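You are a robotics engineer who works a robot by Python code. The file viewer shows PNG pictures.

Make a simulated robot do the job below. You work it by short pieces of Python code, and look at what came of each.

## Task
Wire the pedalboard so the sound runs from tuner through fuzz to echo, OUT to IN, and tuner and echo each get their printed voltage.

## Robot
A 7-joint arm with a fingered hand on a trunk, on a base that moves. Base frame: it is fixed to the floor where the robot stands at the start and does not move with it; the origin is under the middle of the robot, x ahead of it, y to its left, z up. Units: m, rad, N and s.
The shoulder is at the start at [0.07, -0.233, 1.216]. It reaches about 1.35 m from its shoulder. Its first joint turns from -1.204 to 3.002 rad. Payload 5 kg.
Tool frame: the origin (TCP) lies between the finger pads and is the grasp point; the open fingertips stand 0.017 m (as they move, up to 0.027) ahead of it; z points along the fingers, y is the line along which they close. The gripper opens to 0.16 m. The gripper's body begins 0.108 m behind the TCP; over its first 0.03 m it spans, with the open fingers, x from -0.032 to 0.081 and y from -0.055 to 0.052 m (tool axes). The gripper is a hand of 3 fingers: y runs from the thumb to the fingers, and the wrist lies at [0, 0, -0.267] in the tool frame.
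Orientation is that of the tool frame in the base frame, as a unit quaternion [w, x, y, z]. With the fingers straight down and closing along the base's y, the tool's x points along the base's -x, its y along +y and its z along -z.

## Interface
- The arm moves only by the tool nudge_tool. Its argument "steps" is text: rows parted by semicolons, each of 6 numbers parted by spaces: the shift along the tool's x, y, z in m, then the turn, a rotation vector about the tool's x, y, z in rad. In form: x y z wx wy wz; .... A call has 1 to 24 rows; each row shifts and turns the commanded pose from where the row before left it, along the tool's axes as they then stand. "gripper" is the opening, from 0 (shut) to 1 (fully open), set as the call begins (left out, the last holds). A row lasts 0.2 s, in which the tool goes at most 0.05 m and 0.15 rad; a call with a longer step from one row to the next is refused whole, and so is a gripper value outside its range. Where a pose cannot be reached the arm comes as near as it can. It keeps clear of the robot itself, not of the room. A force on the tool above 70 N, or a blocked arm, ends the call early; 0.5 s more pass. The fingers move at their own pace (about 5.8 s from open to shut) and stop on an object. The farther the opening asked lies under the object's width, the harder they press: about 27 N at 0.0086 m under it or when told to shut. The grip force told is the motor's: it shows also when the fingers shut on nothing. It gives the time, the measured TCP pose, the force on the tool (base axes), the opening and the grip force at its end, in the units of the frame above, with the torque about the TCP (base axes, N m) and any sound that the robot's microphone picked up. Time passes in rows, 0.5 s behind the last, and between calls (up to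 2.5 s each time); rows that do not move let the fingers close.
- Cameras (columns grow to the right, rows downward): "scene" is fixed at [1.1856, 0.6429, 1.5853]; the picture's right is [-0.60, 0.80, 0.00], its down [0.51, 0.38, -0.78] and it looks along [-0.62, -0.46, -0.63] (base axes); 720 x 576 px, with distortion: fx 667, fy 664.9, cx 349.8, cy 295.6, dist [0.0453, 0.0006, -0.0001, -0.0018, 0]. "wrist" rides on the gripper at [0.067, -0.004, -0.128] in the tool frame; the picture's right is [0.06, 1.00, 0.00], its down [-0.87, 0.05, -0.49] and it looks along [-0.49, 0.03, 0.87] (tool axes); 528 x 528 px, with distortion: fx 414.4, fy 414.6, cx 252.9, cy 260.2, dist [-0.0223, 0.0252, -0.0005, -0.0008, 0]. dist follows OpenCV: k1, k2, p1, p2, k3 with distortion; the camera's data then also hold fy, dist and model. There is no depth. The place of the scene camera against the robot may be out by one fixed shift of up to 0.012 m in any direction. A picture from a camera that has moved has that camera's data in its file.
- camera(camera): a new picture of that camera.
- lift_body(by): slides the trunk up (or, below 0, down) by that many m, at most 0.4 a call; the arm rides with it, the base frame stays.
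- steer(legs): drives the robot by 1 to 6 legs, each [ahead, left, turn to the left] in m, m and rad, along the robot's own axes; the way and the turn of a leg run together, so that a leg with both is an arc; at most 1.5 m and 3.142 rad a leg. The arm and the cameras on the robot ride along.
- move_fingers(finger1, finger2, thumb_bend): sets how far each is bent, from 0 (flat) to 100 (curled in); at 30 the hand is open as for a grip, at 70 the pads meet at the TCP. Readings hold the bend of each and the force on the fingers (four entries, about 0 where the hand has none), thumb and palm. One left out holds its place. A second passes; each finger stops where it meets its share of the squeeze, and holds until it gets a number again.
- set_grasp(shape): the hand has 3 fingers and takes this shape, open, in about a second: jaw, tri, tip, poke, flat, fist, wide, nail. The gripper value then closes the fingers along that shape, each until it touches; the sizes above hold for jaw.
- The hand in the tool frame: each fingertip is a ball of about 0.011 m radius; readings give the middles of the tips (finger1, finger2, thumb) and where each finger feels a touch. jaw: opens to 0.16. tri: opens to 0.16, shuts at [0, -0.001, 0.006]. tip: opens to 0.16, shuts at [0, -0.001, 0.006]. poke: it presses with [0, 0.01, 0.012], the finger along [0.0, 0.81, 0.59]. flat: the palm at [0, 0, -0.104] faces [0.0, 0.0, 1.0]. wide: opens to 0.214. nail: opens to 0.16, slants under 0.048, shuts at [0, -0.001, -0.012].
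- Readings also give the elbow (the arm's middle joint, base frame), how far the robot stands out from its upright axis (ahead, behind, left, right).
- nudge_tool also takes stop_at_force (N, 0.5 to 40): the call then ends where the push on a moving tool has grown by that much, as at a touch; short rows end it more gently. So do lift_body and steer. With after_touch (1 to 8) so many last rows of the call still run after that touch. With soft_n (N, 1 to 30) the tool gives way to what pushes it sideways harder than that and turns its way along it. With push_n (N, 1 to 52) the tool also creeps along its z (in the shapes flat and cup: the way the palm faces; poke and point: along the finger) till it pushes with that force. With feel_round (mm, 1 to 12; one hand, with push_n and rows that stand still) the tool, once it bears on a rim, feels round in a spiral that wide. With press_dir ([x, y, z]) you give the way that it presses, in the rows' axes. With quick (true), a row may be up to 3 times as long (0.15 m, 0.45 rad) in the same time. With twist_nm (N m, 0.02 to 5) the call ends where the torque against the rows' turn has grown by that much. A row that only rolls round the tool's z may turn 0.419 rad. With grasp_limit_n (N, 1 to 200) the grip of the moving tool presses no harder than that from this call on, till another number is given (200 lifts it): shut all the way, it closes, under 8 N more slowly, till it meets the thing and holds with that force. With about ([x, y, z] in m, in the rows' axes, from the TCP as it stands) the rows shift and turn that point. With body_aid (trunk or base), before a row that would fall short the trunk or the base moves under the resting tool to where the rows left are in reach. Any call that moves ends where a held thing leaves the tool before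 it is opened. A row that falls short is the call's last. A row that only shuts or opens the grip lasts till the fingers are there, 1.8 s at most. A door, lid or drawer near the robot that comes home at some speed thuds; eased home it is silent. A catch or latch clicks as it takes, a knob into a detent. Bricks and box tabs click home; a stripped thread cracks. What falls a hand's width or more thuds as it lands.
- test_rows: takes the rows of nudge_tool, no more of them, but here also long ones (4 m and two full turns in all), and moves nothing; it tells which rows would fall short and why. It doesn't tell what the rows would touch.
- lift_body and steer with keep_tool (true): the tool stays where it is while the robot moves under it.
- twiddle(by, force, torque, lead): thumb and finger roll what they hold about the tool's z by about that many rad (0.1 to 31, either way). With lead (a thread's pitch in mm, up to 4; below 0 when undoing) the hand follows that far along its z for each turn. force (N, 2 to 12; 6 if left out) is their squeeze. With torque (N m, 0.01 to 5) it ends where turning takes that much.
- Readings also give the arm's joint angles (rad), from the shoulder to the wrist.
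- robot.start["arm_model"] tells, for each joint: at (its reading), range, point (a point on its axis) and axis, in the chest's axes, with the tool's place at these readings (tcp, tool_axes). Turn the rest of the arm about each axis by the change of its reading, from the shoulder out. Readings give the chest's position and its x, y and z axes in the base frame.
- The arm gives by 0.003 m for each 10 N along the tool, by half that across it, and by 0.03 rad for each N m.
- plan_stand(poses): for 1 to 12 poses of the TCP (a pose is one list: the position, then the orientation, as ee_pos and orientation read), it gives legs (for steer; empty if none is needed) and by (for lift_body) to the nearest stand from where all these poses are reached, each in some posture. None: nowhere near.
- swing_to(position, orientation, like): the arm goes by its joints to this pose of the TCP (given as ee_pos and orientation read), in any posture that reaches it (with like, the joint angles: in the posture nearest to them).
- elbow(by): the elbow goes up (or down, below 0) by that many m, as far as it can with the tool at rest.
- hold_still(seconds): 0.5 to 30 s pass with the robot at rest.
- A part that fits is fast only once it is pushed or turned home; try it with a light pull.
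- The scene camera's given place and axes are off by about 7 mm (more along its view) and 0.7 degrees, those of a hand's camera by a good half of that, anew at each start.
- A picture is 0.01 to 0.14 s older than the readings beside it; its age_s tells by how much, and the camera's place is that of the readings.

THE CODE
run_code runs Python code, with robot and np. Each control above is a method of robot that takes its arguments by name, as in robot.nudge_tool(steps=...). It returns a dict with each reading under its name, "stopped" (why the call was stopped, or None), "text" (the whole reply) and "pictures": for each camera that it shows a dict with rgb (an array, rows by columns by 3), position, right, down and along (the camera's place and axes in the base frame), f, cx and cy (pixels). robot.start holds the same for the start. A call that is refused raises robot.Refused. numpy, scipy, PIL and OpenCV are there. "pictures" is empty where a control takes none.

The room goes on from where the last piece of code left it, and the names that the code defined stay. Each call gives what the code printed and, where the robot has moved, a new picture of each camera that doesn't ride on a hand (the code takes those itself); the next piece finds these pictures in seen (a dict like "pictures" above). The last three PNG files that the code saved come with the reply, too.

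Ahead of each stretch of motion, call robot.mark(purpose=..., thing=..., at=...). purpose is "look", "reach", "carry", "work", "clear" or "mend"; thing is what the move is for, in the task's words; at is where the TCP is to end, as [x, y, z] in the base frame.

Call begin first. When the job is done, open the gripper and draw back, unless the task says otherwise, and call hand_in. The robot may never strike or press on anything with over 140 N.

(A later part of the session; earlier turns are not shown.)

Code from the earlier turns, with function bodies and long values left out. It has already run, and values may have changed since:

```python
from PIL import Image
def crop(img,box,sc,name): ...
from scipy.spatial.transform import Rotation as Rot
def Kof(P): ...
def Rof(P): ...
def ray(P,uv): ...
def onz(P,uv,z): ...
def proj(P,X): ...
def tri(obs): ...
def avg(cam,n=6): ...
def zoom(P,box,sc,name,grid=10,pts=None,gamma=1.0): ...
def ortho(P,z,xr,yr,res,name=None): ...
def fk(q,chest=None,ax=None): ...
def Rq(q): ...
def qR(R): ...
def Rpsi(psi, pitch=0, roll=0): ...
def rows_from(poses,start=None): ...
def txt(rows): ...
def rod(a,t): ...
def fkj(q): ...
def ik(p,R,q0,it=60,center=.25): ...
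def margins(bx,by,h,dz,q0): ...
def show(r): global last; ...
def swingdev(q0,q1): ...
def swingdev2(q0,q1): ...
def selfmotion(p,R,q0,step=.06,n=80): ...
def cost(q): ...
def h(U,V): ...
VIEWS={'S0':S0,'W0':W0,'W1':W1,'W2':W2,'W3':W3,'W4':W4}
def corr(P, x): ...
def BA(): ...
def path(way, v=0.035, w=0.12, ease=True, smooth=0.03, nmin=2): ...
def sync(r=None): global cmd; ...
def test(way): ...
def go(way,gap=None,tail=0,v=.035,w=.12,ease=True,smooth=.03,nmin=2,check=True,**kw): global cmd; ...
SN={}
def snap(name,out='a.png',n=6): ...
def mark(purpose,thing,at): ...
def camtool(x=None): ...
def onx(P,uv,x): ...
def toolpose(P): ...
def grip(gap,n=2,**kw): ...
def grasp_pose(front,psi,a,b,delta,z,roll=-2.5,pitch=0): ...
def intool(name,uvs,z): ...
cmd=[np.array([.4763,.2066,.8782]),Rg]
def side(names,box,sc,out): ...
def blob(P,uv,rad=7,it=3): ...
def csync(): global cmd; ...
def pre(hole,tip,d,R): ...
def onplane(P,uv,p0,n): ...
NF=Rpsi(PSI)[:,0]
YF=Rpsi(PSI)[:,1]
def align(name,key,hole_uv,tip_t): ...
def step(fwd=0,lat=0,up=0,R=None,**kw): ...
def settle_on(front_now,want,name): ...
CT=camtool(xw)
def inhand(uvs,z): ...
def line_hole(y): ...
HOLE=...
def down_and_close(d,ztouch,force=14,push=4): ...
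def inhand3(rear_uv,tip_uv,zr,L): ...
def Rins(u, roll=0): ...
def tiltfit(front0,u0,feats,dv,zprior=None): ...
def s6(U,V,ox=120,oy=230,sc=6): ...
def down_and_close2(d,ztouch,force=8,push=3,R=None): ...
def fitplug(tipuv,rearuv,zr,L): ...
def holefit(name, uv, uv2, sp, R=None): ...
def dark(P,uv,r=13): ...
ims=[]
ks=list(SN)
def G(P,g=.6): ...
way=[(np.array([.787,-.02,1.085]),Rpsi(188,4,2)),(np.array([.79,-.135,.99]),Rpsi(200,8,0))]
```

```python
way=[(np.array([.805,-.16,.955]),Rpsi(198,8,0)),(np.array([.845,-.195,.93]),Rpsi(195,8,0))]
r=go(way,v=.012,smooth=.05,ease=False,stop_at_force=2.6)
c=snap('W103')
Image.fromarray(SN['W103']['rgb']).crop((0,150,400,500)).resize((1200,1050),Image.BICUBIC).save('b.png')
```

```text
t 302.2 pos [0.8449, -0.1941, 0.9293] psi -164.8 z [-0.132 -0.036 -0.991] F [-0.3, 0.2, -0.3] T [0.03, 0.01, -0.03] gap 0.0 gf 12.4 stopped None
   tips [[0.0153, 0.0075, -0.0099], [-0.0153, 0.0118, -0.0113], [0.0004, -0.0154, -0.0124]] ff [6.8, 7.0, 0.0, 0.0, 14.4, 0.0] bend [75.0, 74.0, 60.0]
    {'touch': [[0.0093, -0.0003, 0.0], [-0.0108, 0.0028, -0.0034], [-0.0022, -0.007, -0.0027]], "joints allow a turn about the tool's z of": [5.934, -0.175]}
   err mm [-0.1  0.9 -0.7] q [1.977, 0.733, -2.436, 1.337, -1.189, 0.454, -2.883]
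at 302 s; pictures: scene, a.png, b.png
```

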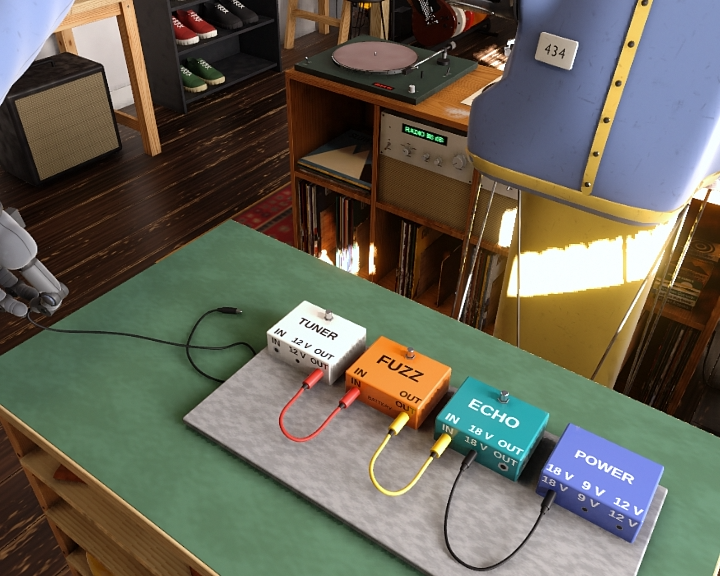

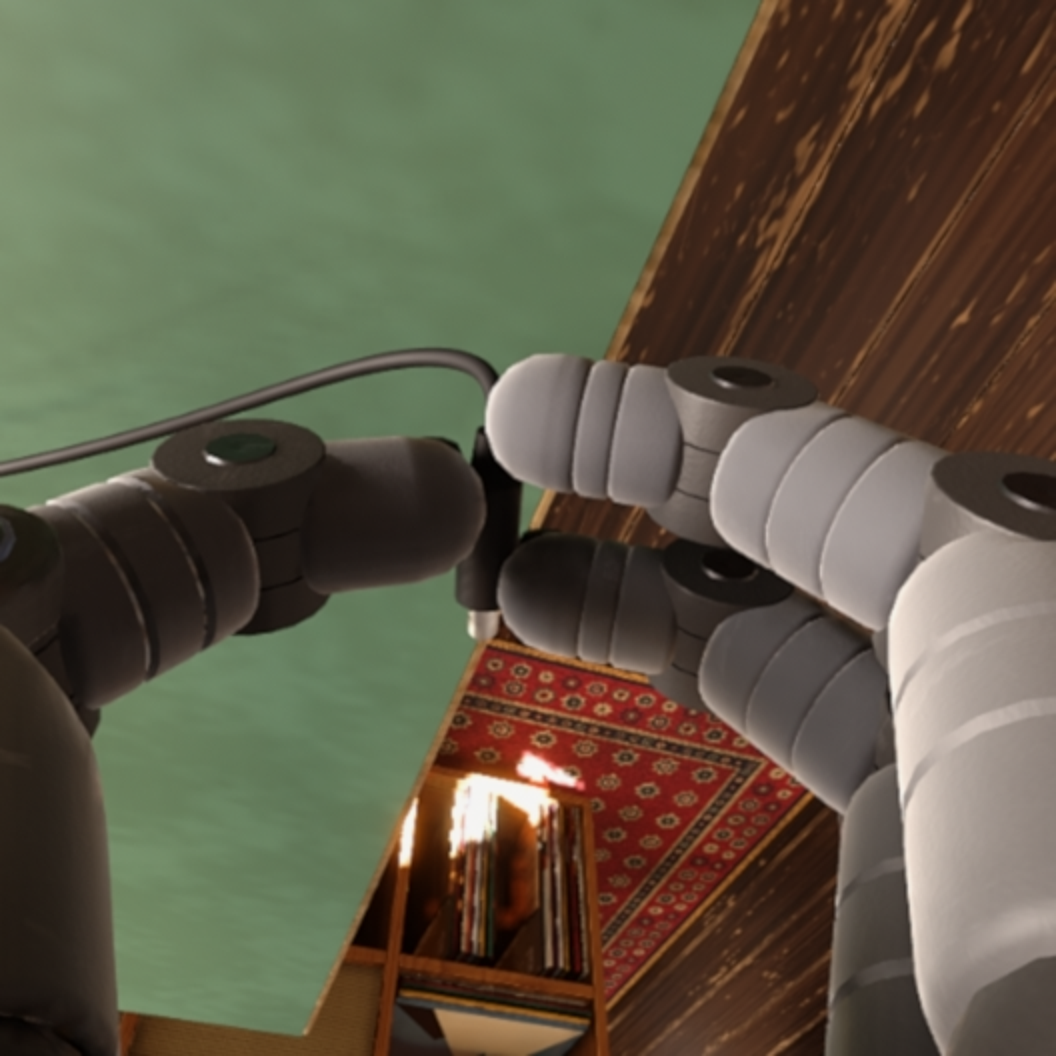

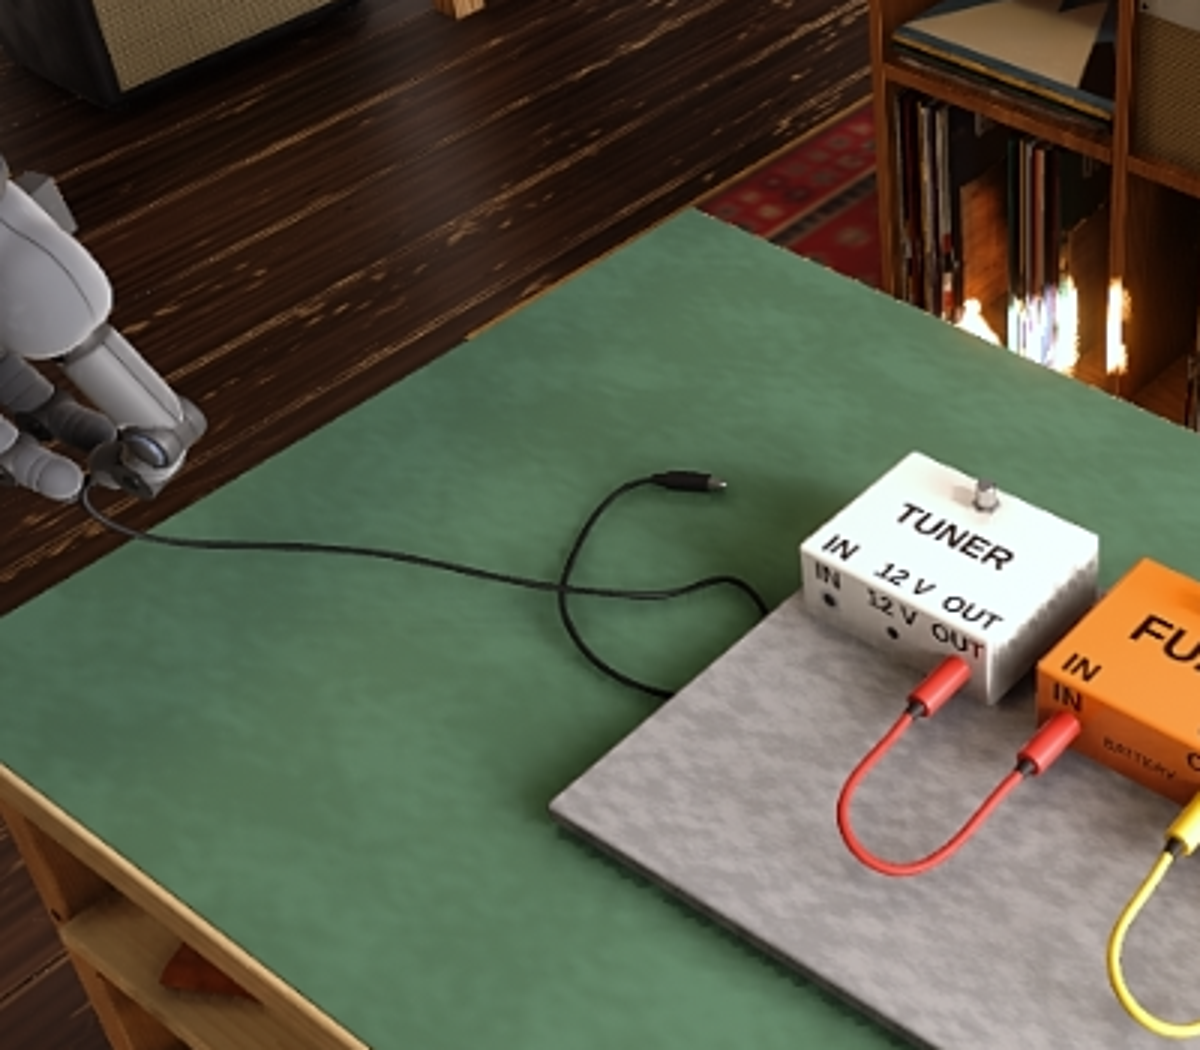

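```python
way=[(np.array([.905,-.235,.985]),Rpsi(190,8,0))]
mark('mend','long power lead, cord caught under the board edge',way[0][0])
r=go(way,v=.012,ease=False,stop_at_force=2.6)
c=snap('W104')
Image.fromarray(SN['W104']['rgb']).crop((0,220,340,460)).resize((1360,960),Image.BICUBIC).save('b.png')
```

```text
t 307.1 pos [0.9051, -0.2343, 0.9838] psi -169.5 z [-0.138 -0.021 -0.99 ] F [-0.1, 1.2, -0.4] T [-0.03, 0.0, 0.03] gap 0.0 gf 13.5 stopped None
   tips [[0.0153, 0.0075, -0.0099], [-0.0153, 0.0118, -0.0113], [0.0004, -0.0154, -0.0124]] ff [6.1, 7.1, 0.0, 0.1, 14.3, 0.1] bend [75.0, 74.0, 60.0]
    {'touch': [[0.0088, 0.0, -0.0001], [-0.0116, 0.0032, -0.0042], [-0.0023, -0.0067, -0.0035]], "joints allow a turn about the tool's z of": [6.109, 0.0]}
   err mm [ 0.1  0.7 -1.2] q [1.963, 0.634, -2.48, 1.056, -1.267, 0.621, -2.997]
at 307 s; pictures: scene, a.png, b.png
```

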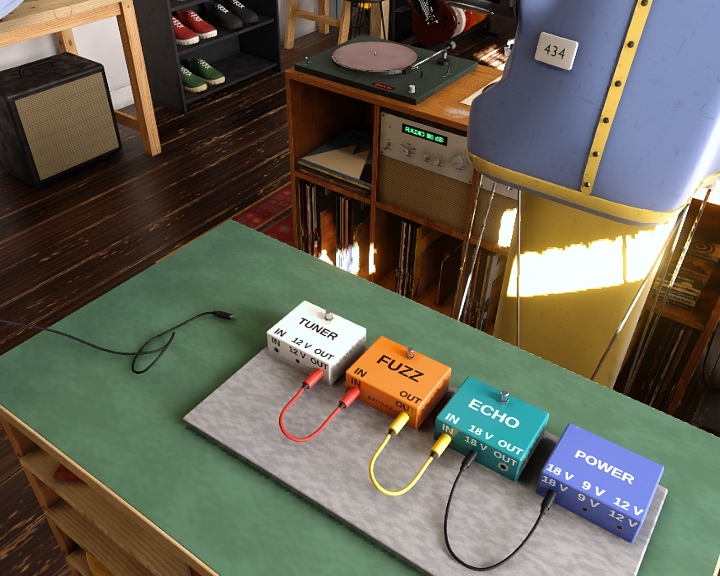

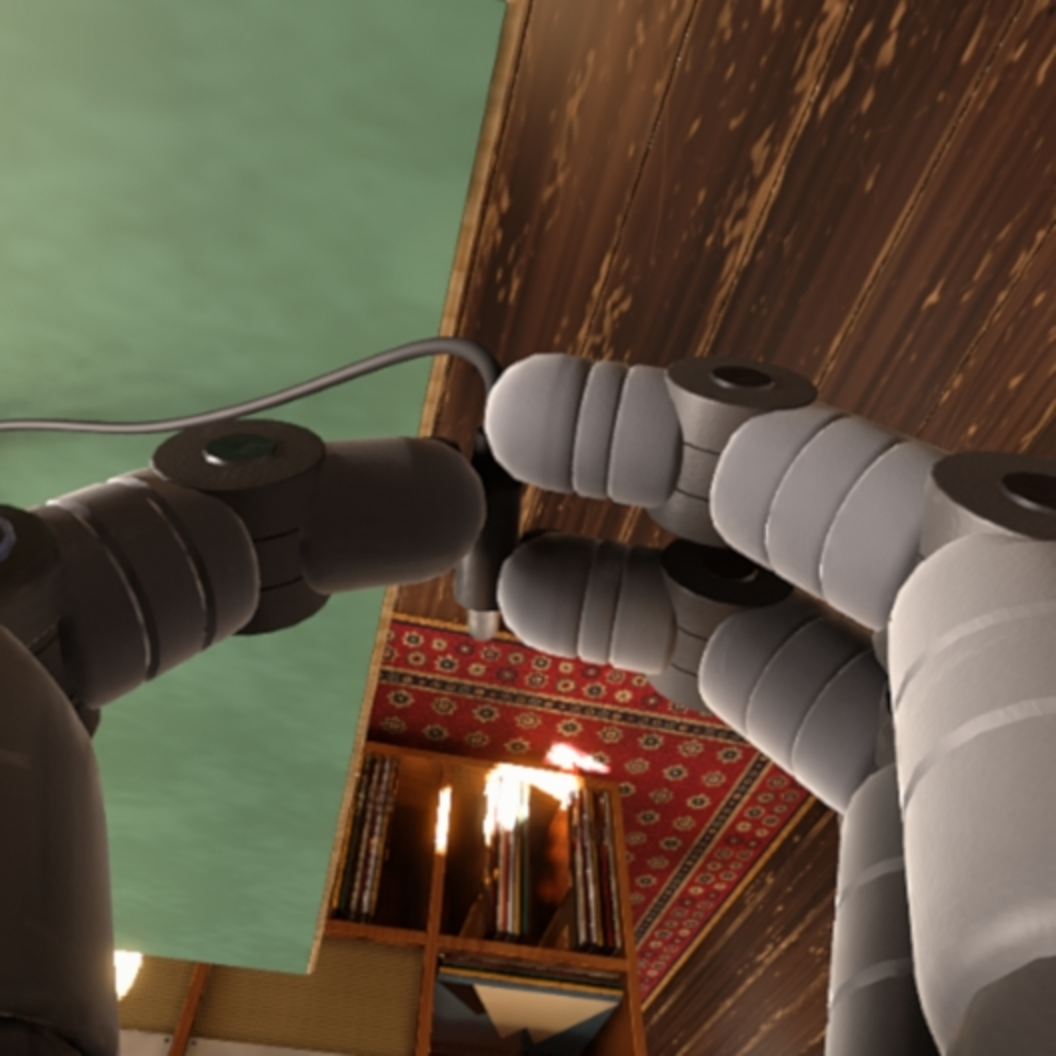

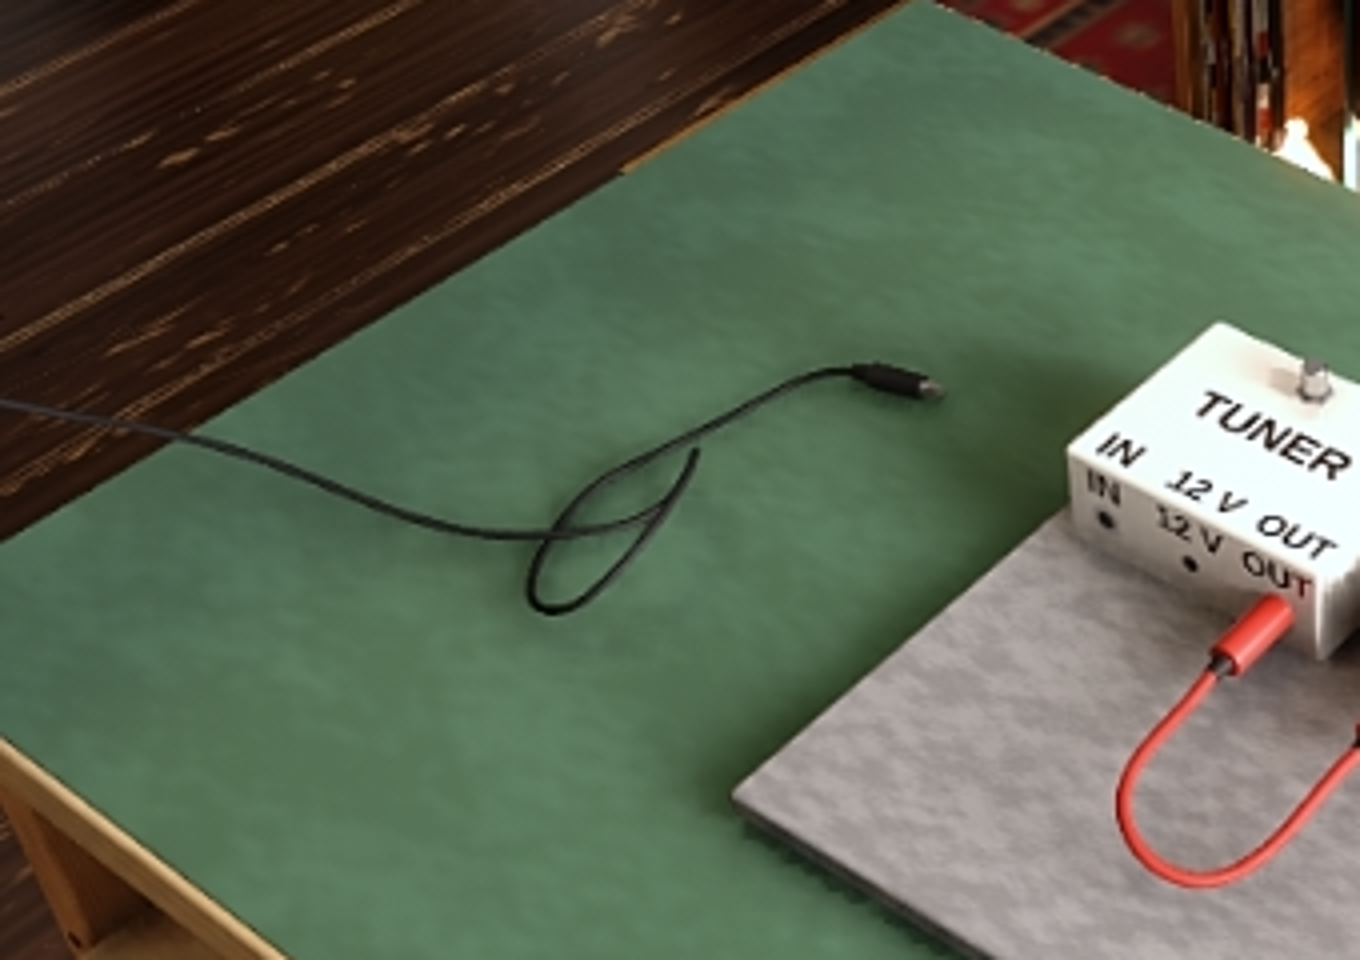

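```python
way=[(np.array([.895,-.09,1.07]),Rpsi(170,6,0)),(np.array([.885,.08,1.09]),Rpsi(155,4,2)),(np.array([.86,.19,1.04]),Rpsi(158,2,5)),(np.array([.80,.19,.965]),Rpsi(170,0,9))]
mark('carry','long power lead plug to tuner 12 V',[.708,.176,.888])
r=go(way,v=.025,smooth=.06,tail=1)
c=snap('W105')
Image.fromarray(SN['W105']['rgb']).crop((0,220,400,520)).resize((1400,1050),Image.BICUBIC).save('b.png')
side(['W99','W100','W105'],(210,200,280,340),6,'c.png')
```

```text
t 310.3 pos [0.8865, 0.031, 1.0822] psi 159.9 z [-0.065  0.056 -0.996] F [-0.4, -1.1, 0.5] T [0.01, 0.0, 0.02] gap 0.0 gf 13.0 stopped None
   tips [[0.0153, 0.0075, -0.0099], [-0.0145, 0.0108, -0.0125], [0.0004, -0.0154, -0.0124]] ff [6.0, 7.0, 0.0, 0.1, 14.2, 0.0] bend [75.0, 74.0, 60.0]
    {'touch': [[0.0088, 0.0008, -0.0001], [-0.0123, 0.0028, -0.0045], [-0.0016, -0.0072, -0.0035]], "joints allow a turn about the tool's z of": [5.061, -1.047]}
t 313.7 pos [0.7975, 0.1899, 0.9654] psi 170.0 z [ 0.026  0.16  -0.987] F [0.0, -0.3, 0.2] T [0.01, -0.01, -0.03] gap 0.0 gf 13.2 stopped None
   tips [[0.0153, 0.0075, -0.0099], [-0.0145, 0.0108, -0.0125], [0.0004, -0.0154, -0.0124]] ff [5.9, 7.1, 0.0, 0.0, 14.3, 0.0] bend [75.0, 74.0, 60.0]
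    {'touch': [[0.0096, -0.0001, -0.0004], [-0.0118, 0.0028, -0.0042], [-0.0021, -0.0078, -0.0024]], "joints allow a turn about the tool's z of": [4.887, -1.222]}
   err mm [-2.5 -0.1  0.4] q [1.908, 0.63, -2.059, 1.796, -1.063, 0.234, -1.801]
at 314 s; pictures: scene, a.png, b.png, c.png
```

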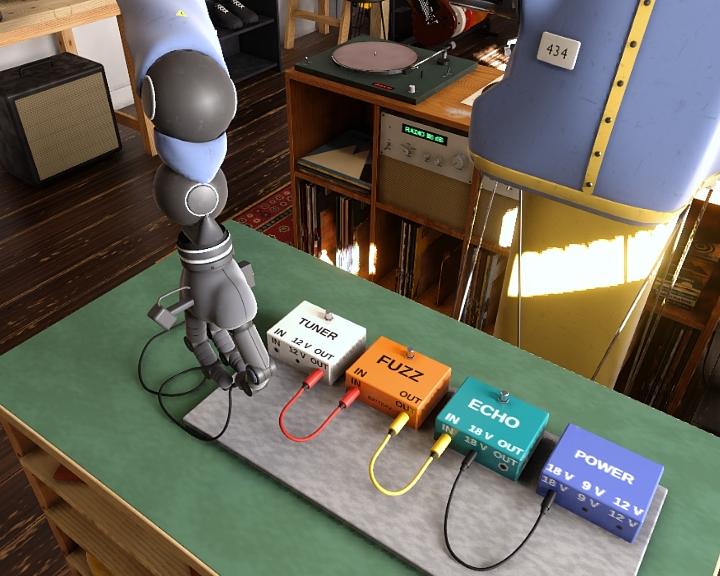

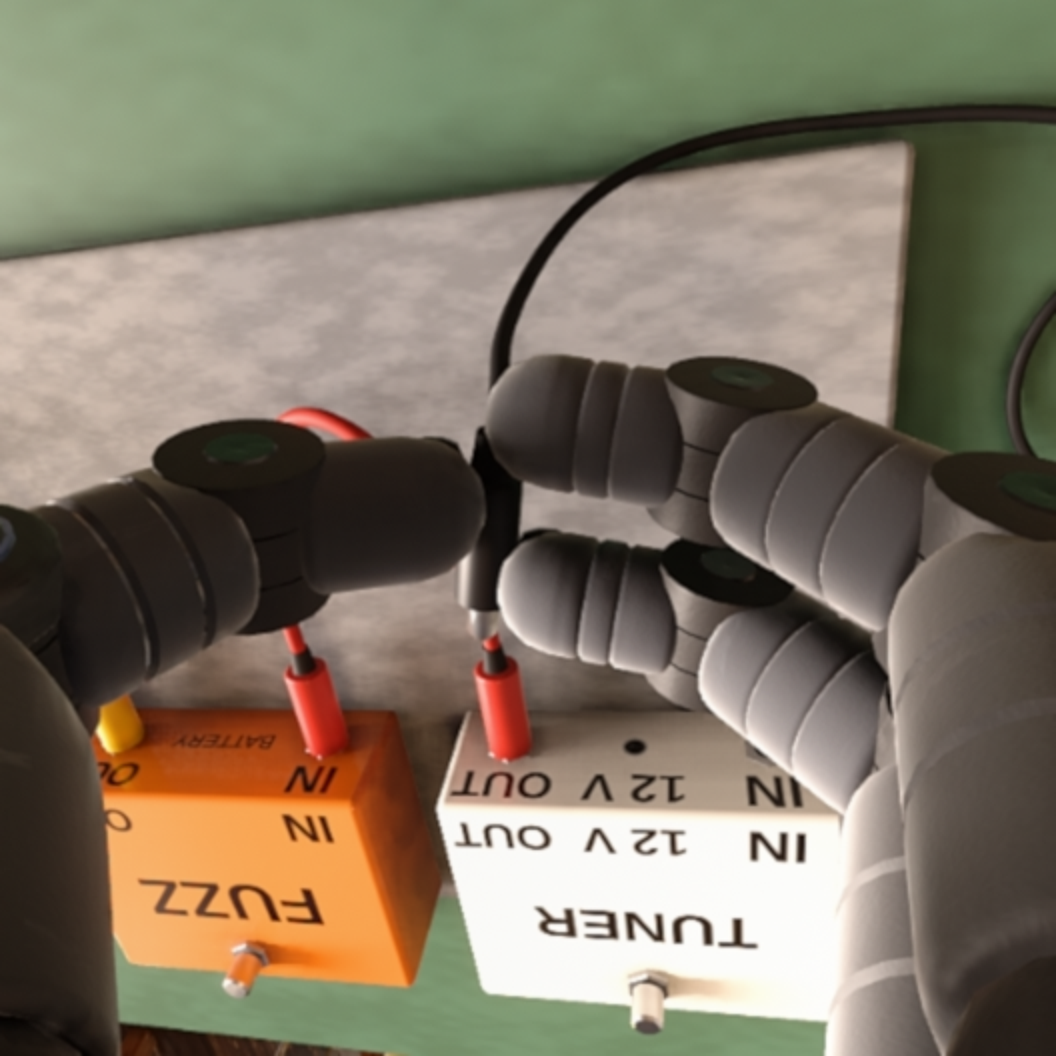

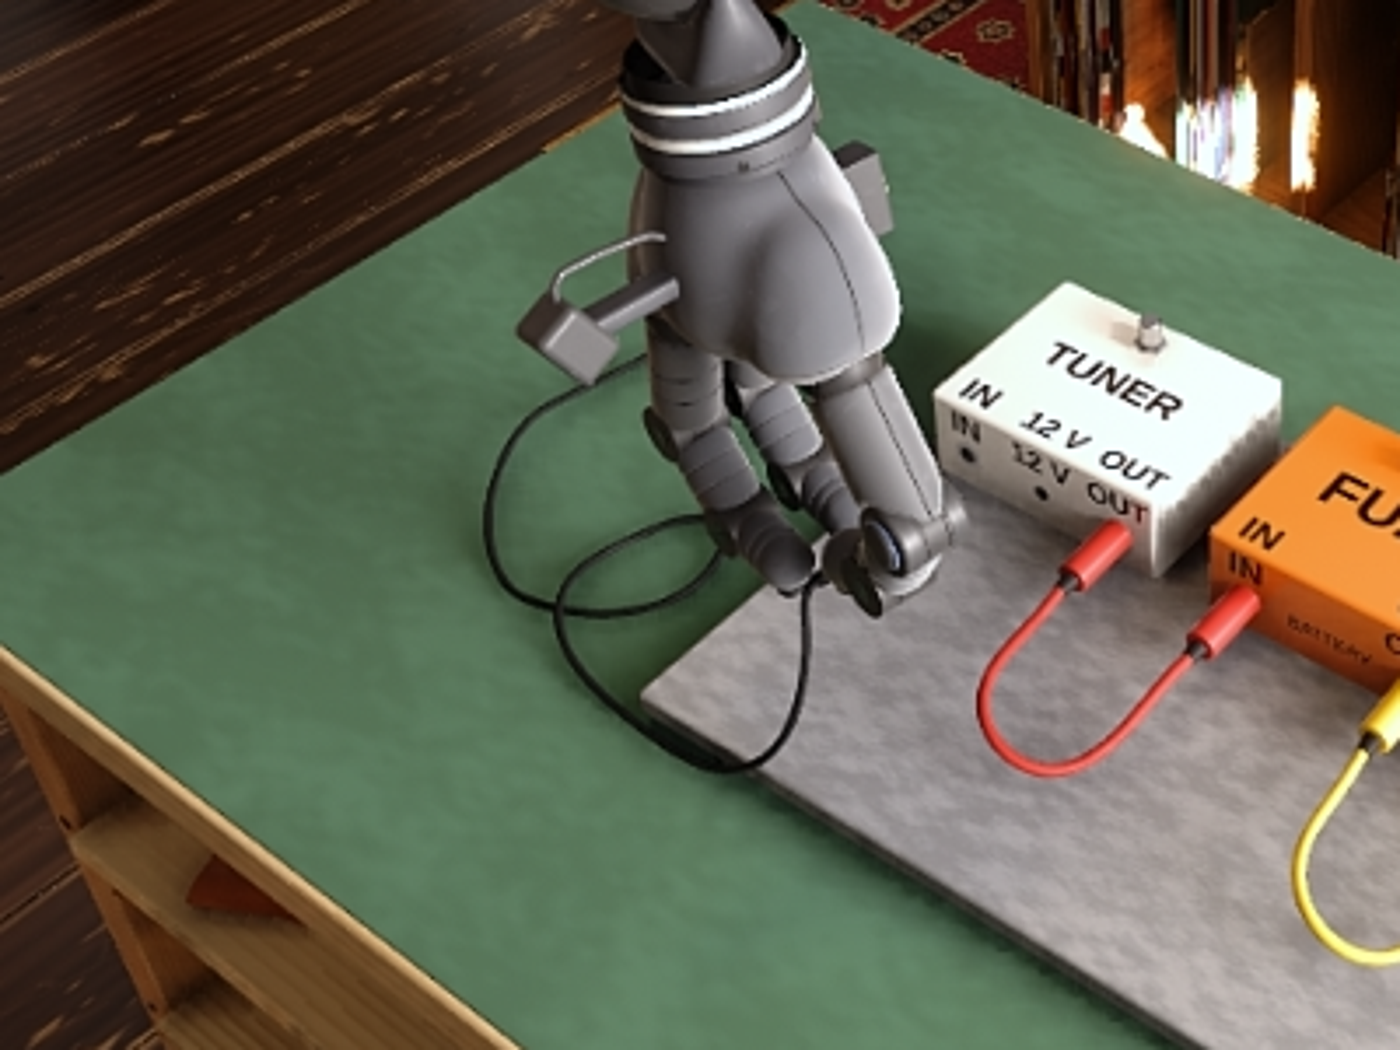

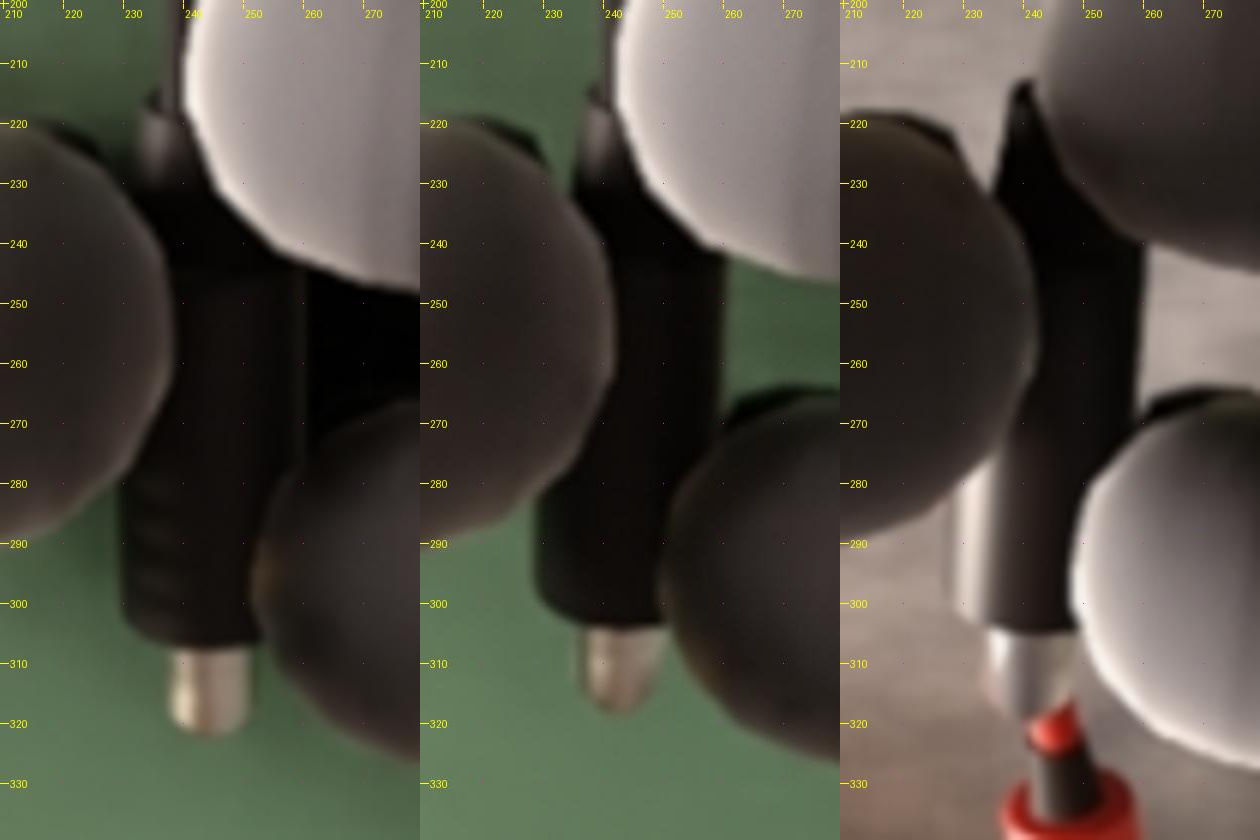

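```python
L=np.linalg.norm(onz(CT,(244.3,320.3),-.0051)-onz(CT,(246.3,243),-.0051));print(L)
T,u=fitplug((240.2,318.3),(247.3,239.3),-.0027,L)
csync()
Ri=Rins(np.array([np.cos(.075),np.sin(.075),.01]),12.5);pp=pre(HOLE['tP'],T,.009,Ri);print(pp)
r=go([(pp+[.045,.006,.03],Rpsi(180,0,11)),(pp+[.015,0,.005],Ri),(pp+[0,0,.001],Ri)],v=.012,smooth=.05,tail=1)
c=snap('W106')
zoom(VIEWS['W106'],(200,200,290,360),7,'b.png',10,gamma=0.6)
Image.fromarray(SN['W106']['rgb']).crop((60,240,400,480)).resize((1360,960),Image.BICUBIC).save('c.png')
```

```text
0.03194281227685035
tip [-30.5  -1.8  -4.3] rear [ 1.4 -0.8 -2.7] tilt -2.9 delta 1.8
[0.7088 0.1776 0.8897]
t 316.5 pos [0.7083, 0.1786, 0.8901] psi -174.2 z [ 0.005  0.215 -0.977] F [0.3, 0.3, -0.6] T [-0.02, -0.02, 0.02] gap 0.0 gf 12.9 stopped None
   tips [[0.0153, 0.0075, -0.0099], [-0.0147, 0.0105, -0.0102], [0.0004, -0.0154, -0.0124]] ff [6.3, 6.8, 0.0, 0.0, 14.4, 0.0] bend [75.0, 74.0, 60.0]
    {'touch': [[0.0091, 0.0004, -0.0004], [-0.012, 0.0032, -0.004], [-0.0021, -0.0072, -0.0033]], "joints allow a turn about the tool's z of": [5.061, -1.047]}
   err mm [-0.5  1.  -0.6] q [1.848, 0.731, -2.121, 1.979, -0.948, 0.115, -2.033]
at 317 s; pictures: scene, a.png, b.png, c.png
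```

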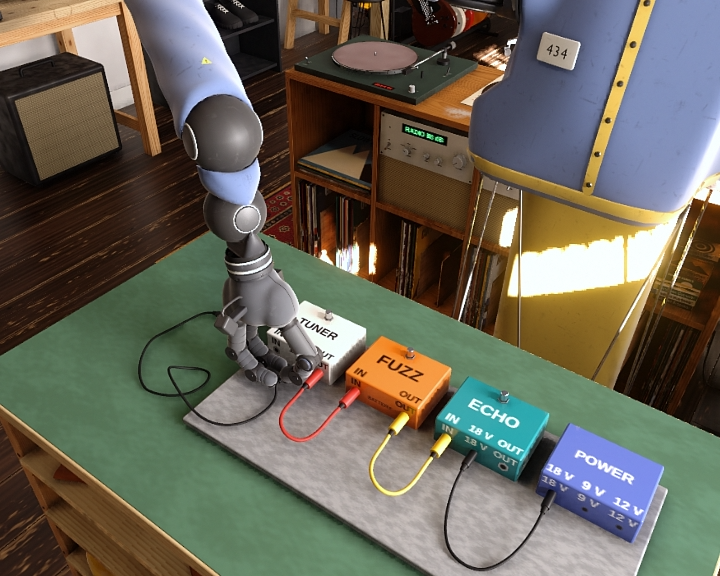

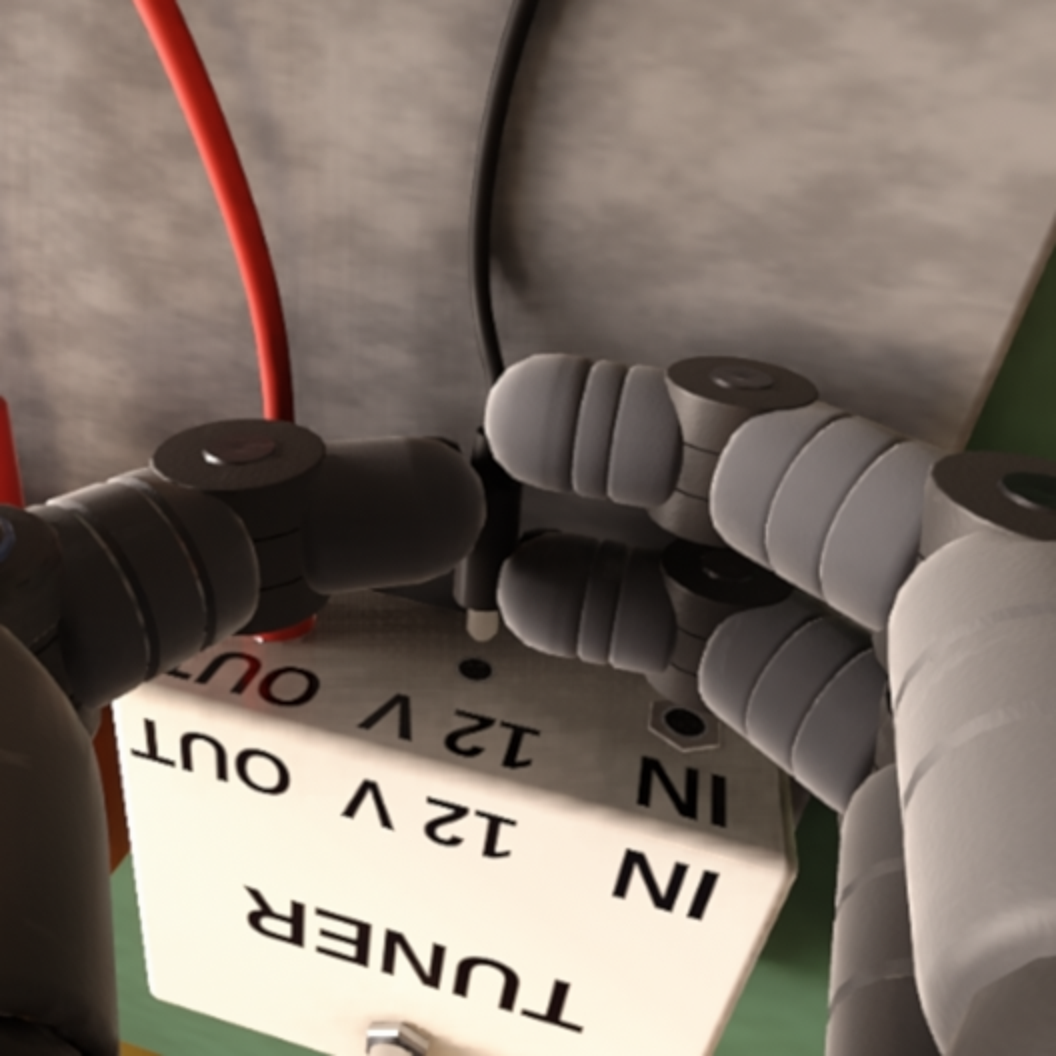

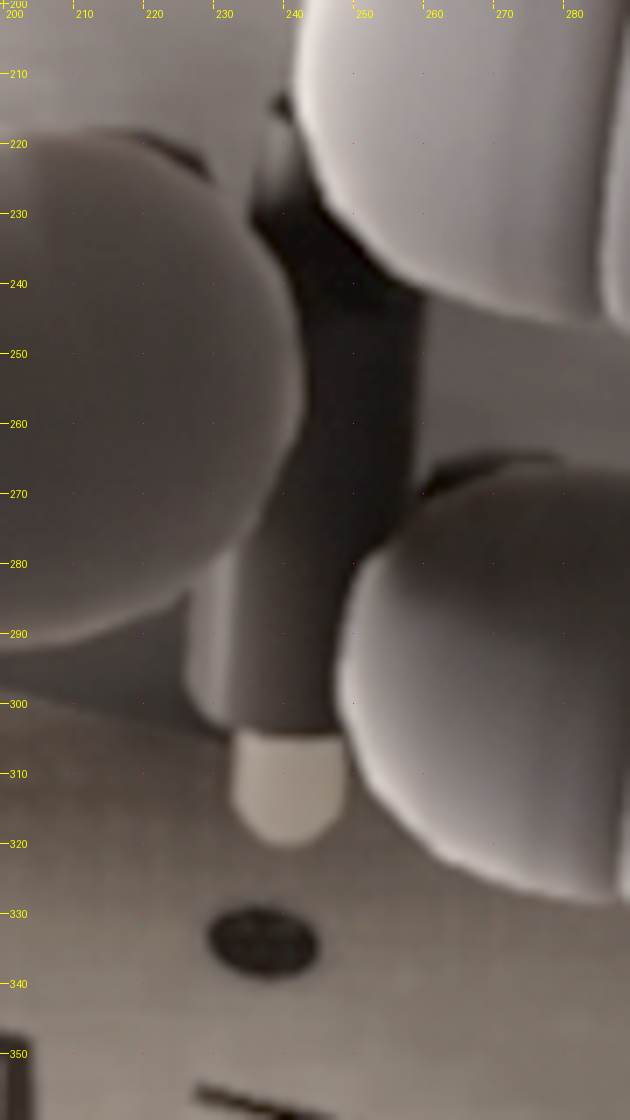

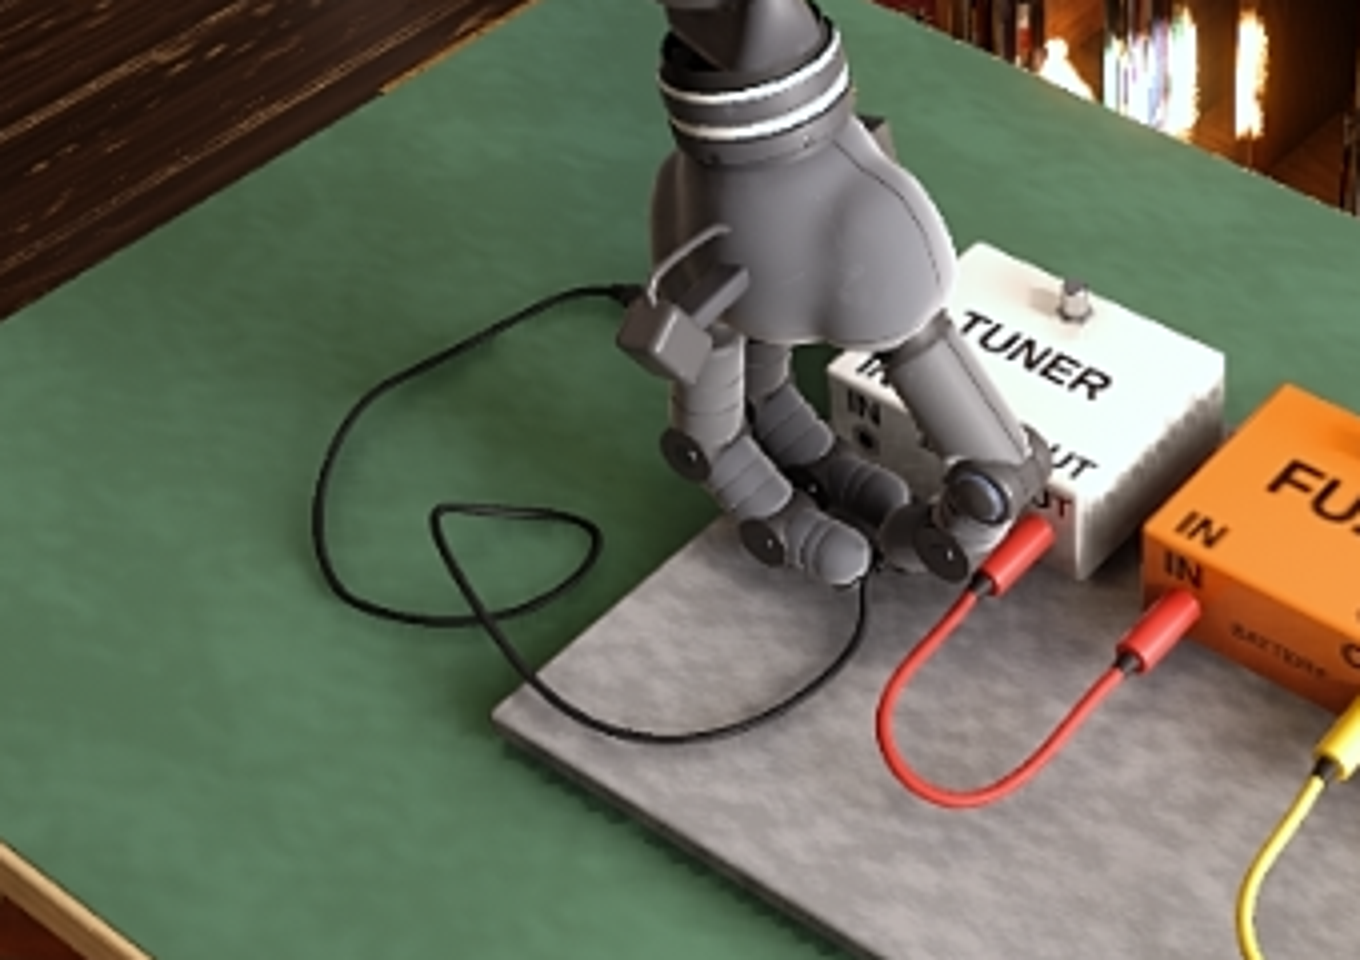

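```python
T,u=fitplug((240.2,318.6),(247.3,239.8),-.003,L)
a_,b_=dark(VIEWS['W106'],(237.1,334.1)),dark(VIEWS['W106'],h(683,722));print(a_,b_)
Ht=holefit('W106',a_[0],b_[0],.040);e=cmd[1]@(Ht-T);print(Ht*1e3,'dist %.1f lat %.2f up %.2f'%(-e@NF*1e3,e@YF*1e3,e[2]*1e3))
al=align('W106','tP',a_[0],T)
zoom(VIEWS['W106'],(225,205,275,260),14,'b.png',10,gamma=0.35)
zoom(VIEWS['W99'],(225,205,275,260),14,'c.png',10,gamma=0.35)
```

```text
tip [-30.5  -1.8  -4.5] rear [ 1.4 -0.8 -3. ] tilt -2.6 delta 1.8
((np.float64(237.17868064657057), np.float64(334.1094000291248)), np.float64(127.16666666666667)) ((np.float64(341.9202872314748), np.float64(360.7943639874487)), np.float64(191.80555555555554))
[-38.3741  -2.6745  -3.8502] dist 7.9 lat -0.39 up -0.61
hole [0.6693 0.1747 0.8936] tip [0.6768 0.1747 0.8939] dist 7.5 lateral(tool y) -0.25 up -0.29 tcp-cmd [-1.5 -0.6 -0.7]
at 317 s; pictures: b.png, c.png
```

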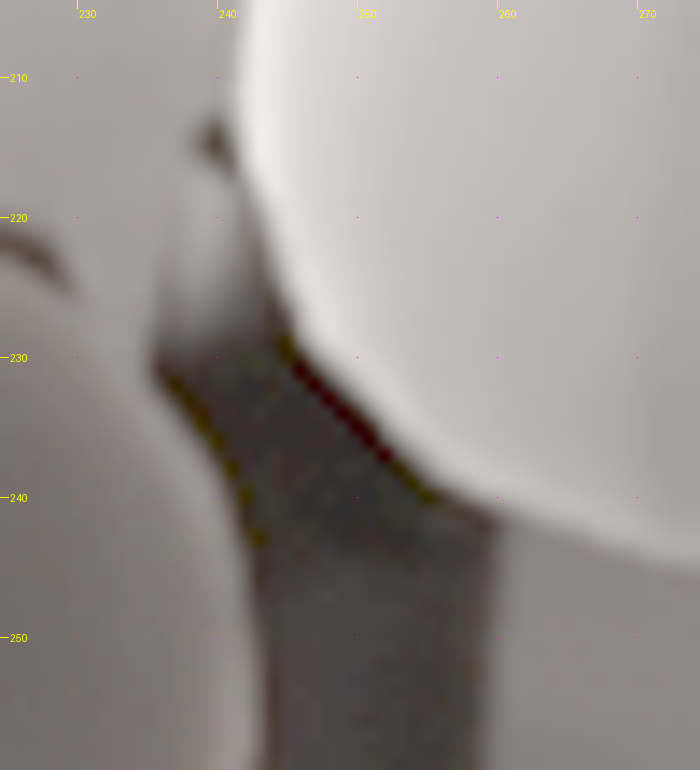

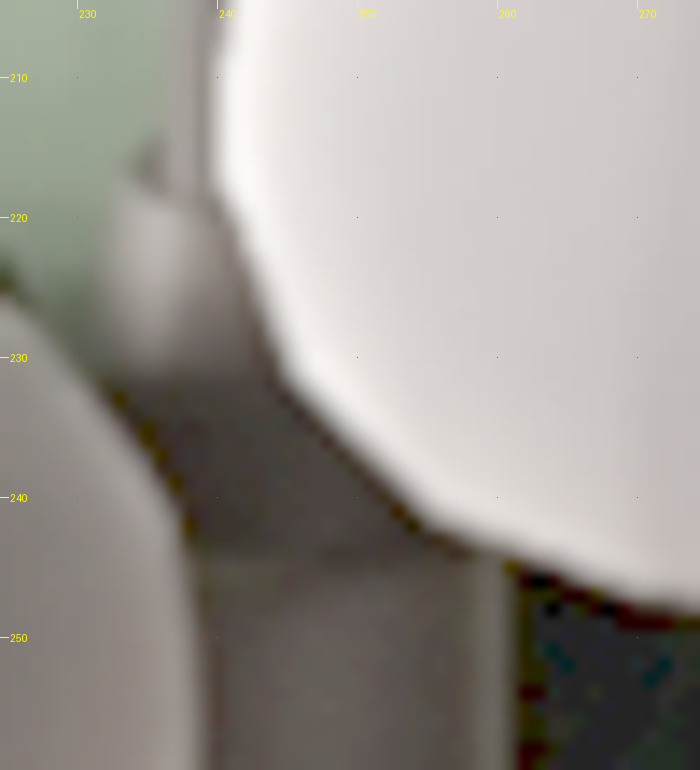

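```python
T,u=fitplug((240.2,318.6),(247.3,242.0),-.0036,L)
mark('work','long power lead plug into tuner 12 V',cmd[0]-NF*.016)
p1=cmd[0]-NF*.004+YF*(-.0003)
r=go([(p1,cmd[1]),(p1-NF*.008,cmd[1])],v=.002,ease=False,check=False,smooth=0,stop_at_force=3)
c=snap('W107')
zoom(VIEWS['W107'],(200,200,290,360),7,'b.png',10,gamma=0.6)
```

```text
tip [-31.   -1.8  -3.8] rear [ 0.9 -0.8 -3.6] tilt -0.3 delta 1.9
t 318.6 pos [0.6973, 0.1772, 0.8922] psi -174.2 z [ 0.003  0.215 -0.977] F [-2.2, -0.1, 0.0] T [0.01, -0.01, -0.02] gap 0.0 gf 13.3 stopped stopped in row 7: the force on the tool changed by as much as was asked; the commanded pose now lies on the row's line, as far along as the tool got
   tips [[0.0153, 0.0075, -0.0099], [-0.0148, 0.0114, -0.0121], [0.0004, -0.0154, -0.0124]] ff [5.9, 7.8, 0.0, 0.0, 15.3, 0.0] bend [75.0, 74.0, 60.0]
    {'touch': [[0.0092, -0.0002, -0.0012], [-0.0128, 0.0034, -0.004], [-0.0026, -0.0066, -0.0028]], "joints allow a turn about the tool's z of": [5.061, -1.047], 'stopped in row 7': "the force on the tool changed by as much as was asked; the commanded pose now lies on the row's line, as far along as the tool got"}
at 319 s; pictures: scene, a.png, b.png
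```

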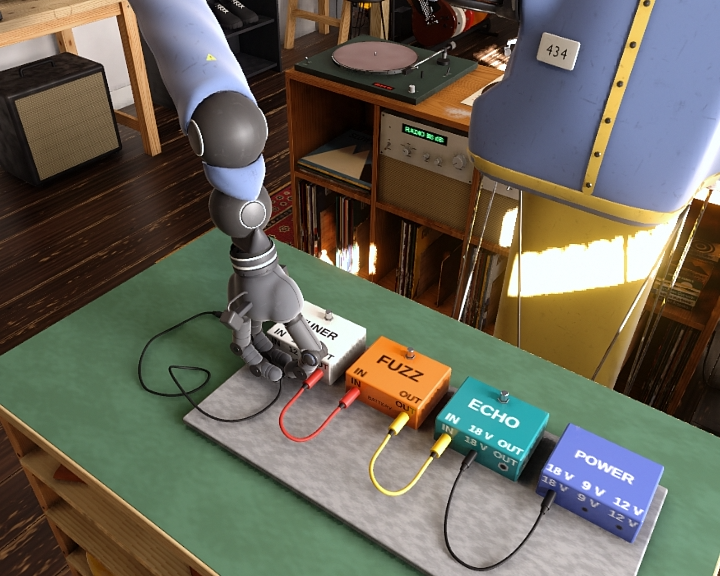

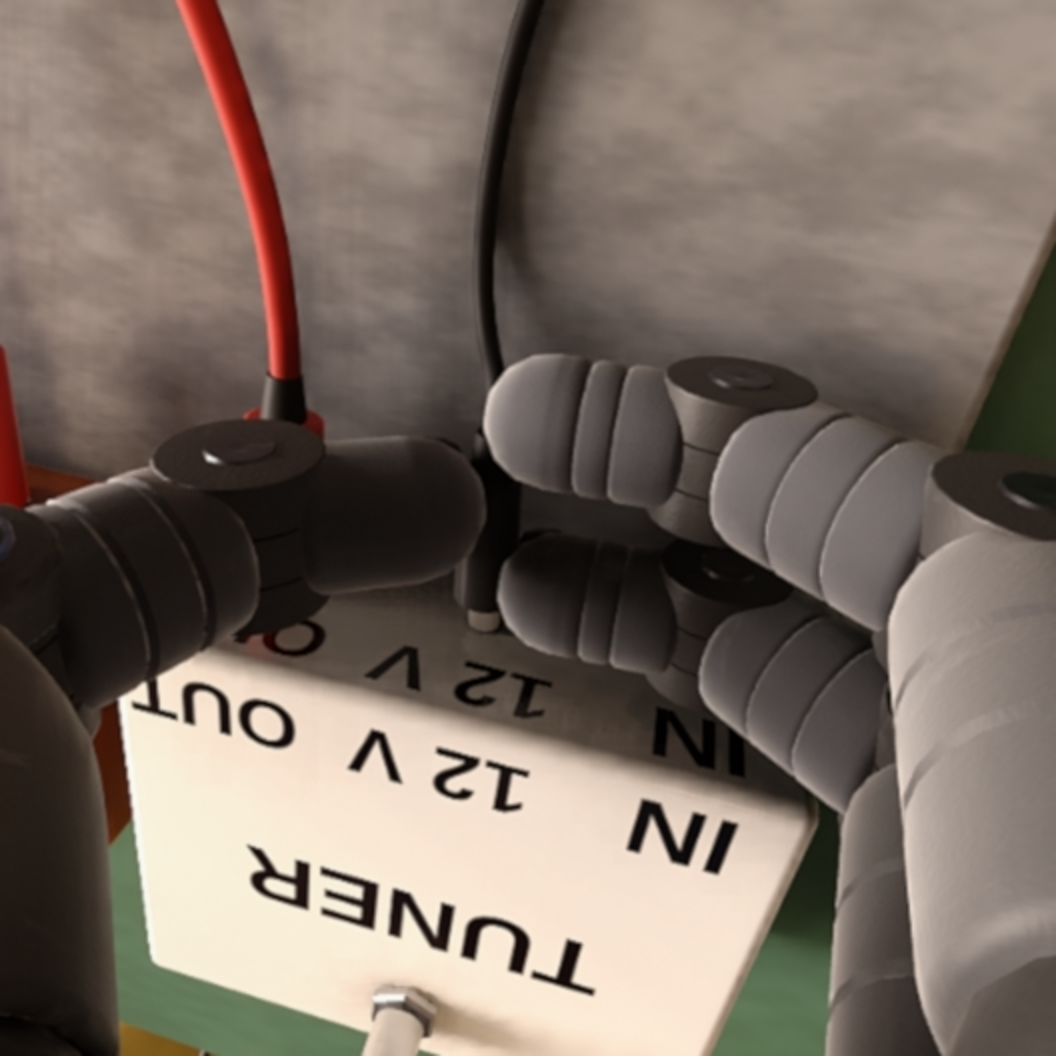

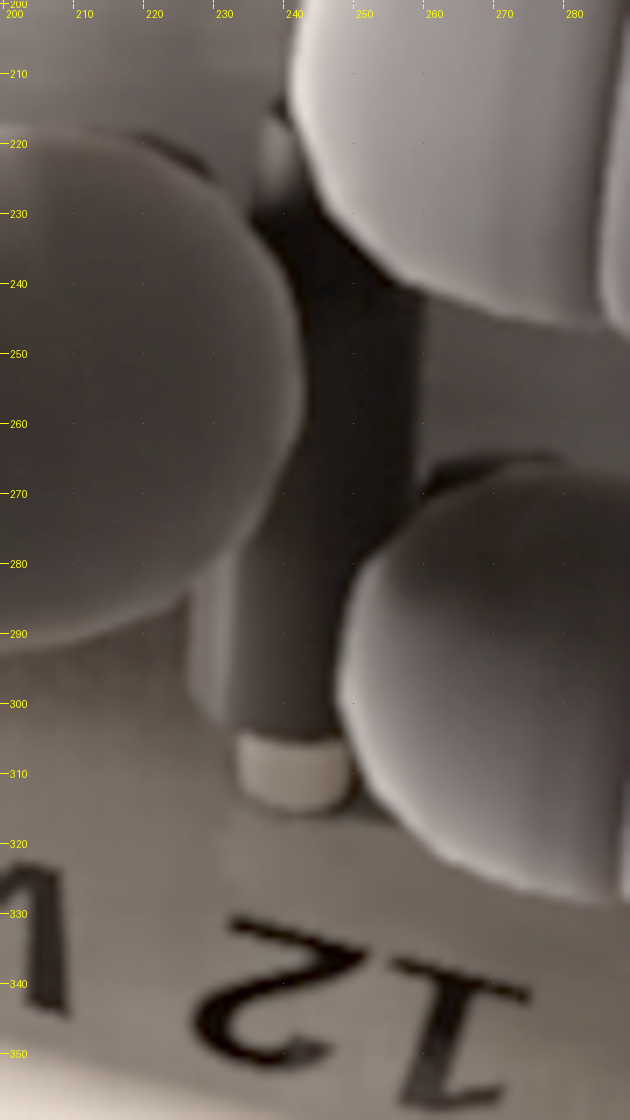

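```python
Rz=Rot.from_rotvec([0,0,np.radians(1.2)]).as_matrix();R2=Rz@cmd[1];piv=np.array([-.024,-.0016,-.0038])
p2=cmd[0]+cmd[1]@piv-R2@piv-NF*.0098
r=go([(p2,R2)],v=.0015,ease=False,check=False,stop_at_force=17,grasp_limit_n=16,tail=1)
c=snap('W108')
zoom(VIEWS['W108'],(200,200,290,360),7,'b.png',10,gamma=0.6)
```

```text
t 320.4 pos [0.6918, 0.1771, 0.892] psi -173.3 z [-0.003  0.215 -0.977] F [9.1, 0.6, 0.9] T [-0.02, 0.06, 0.04] gap 0.0 gf 16.1 stopped None
   tips [[0.0153, 0.0075, -0.0099], [-0.0153, 0.0107, -0.0111], [0.0004, -0.0154, -0.0124]] ff [6.7, 11.6, 0.0, 0.1, 17.8, 0.1] bend [75.0, 74.0, 60.0]
    {'touch': [[0.0089, 0.0001, -0.0012], [-0.0154, 0.0035, -0.0049], [-0.0028, -0.0072, -0.003]], "joints allow a turn about the tool's z of": [5.061, -1.047], 'heard': 'snap'}
   err mm [ 4.3 -0.3 -0.2] q [1.861, 0.742, -2.131, 2.018, -0.944, 0.103, -2.028]
at 320 s; pictures: scene, a.png, b.png
```

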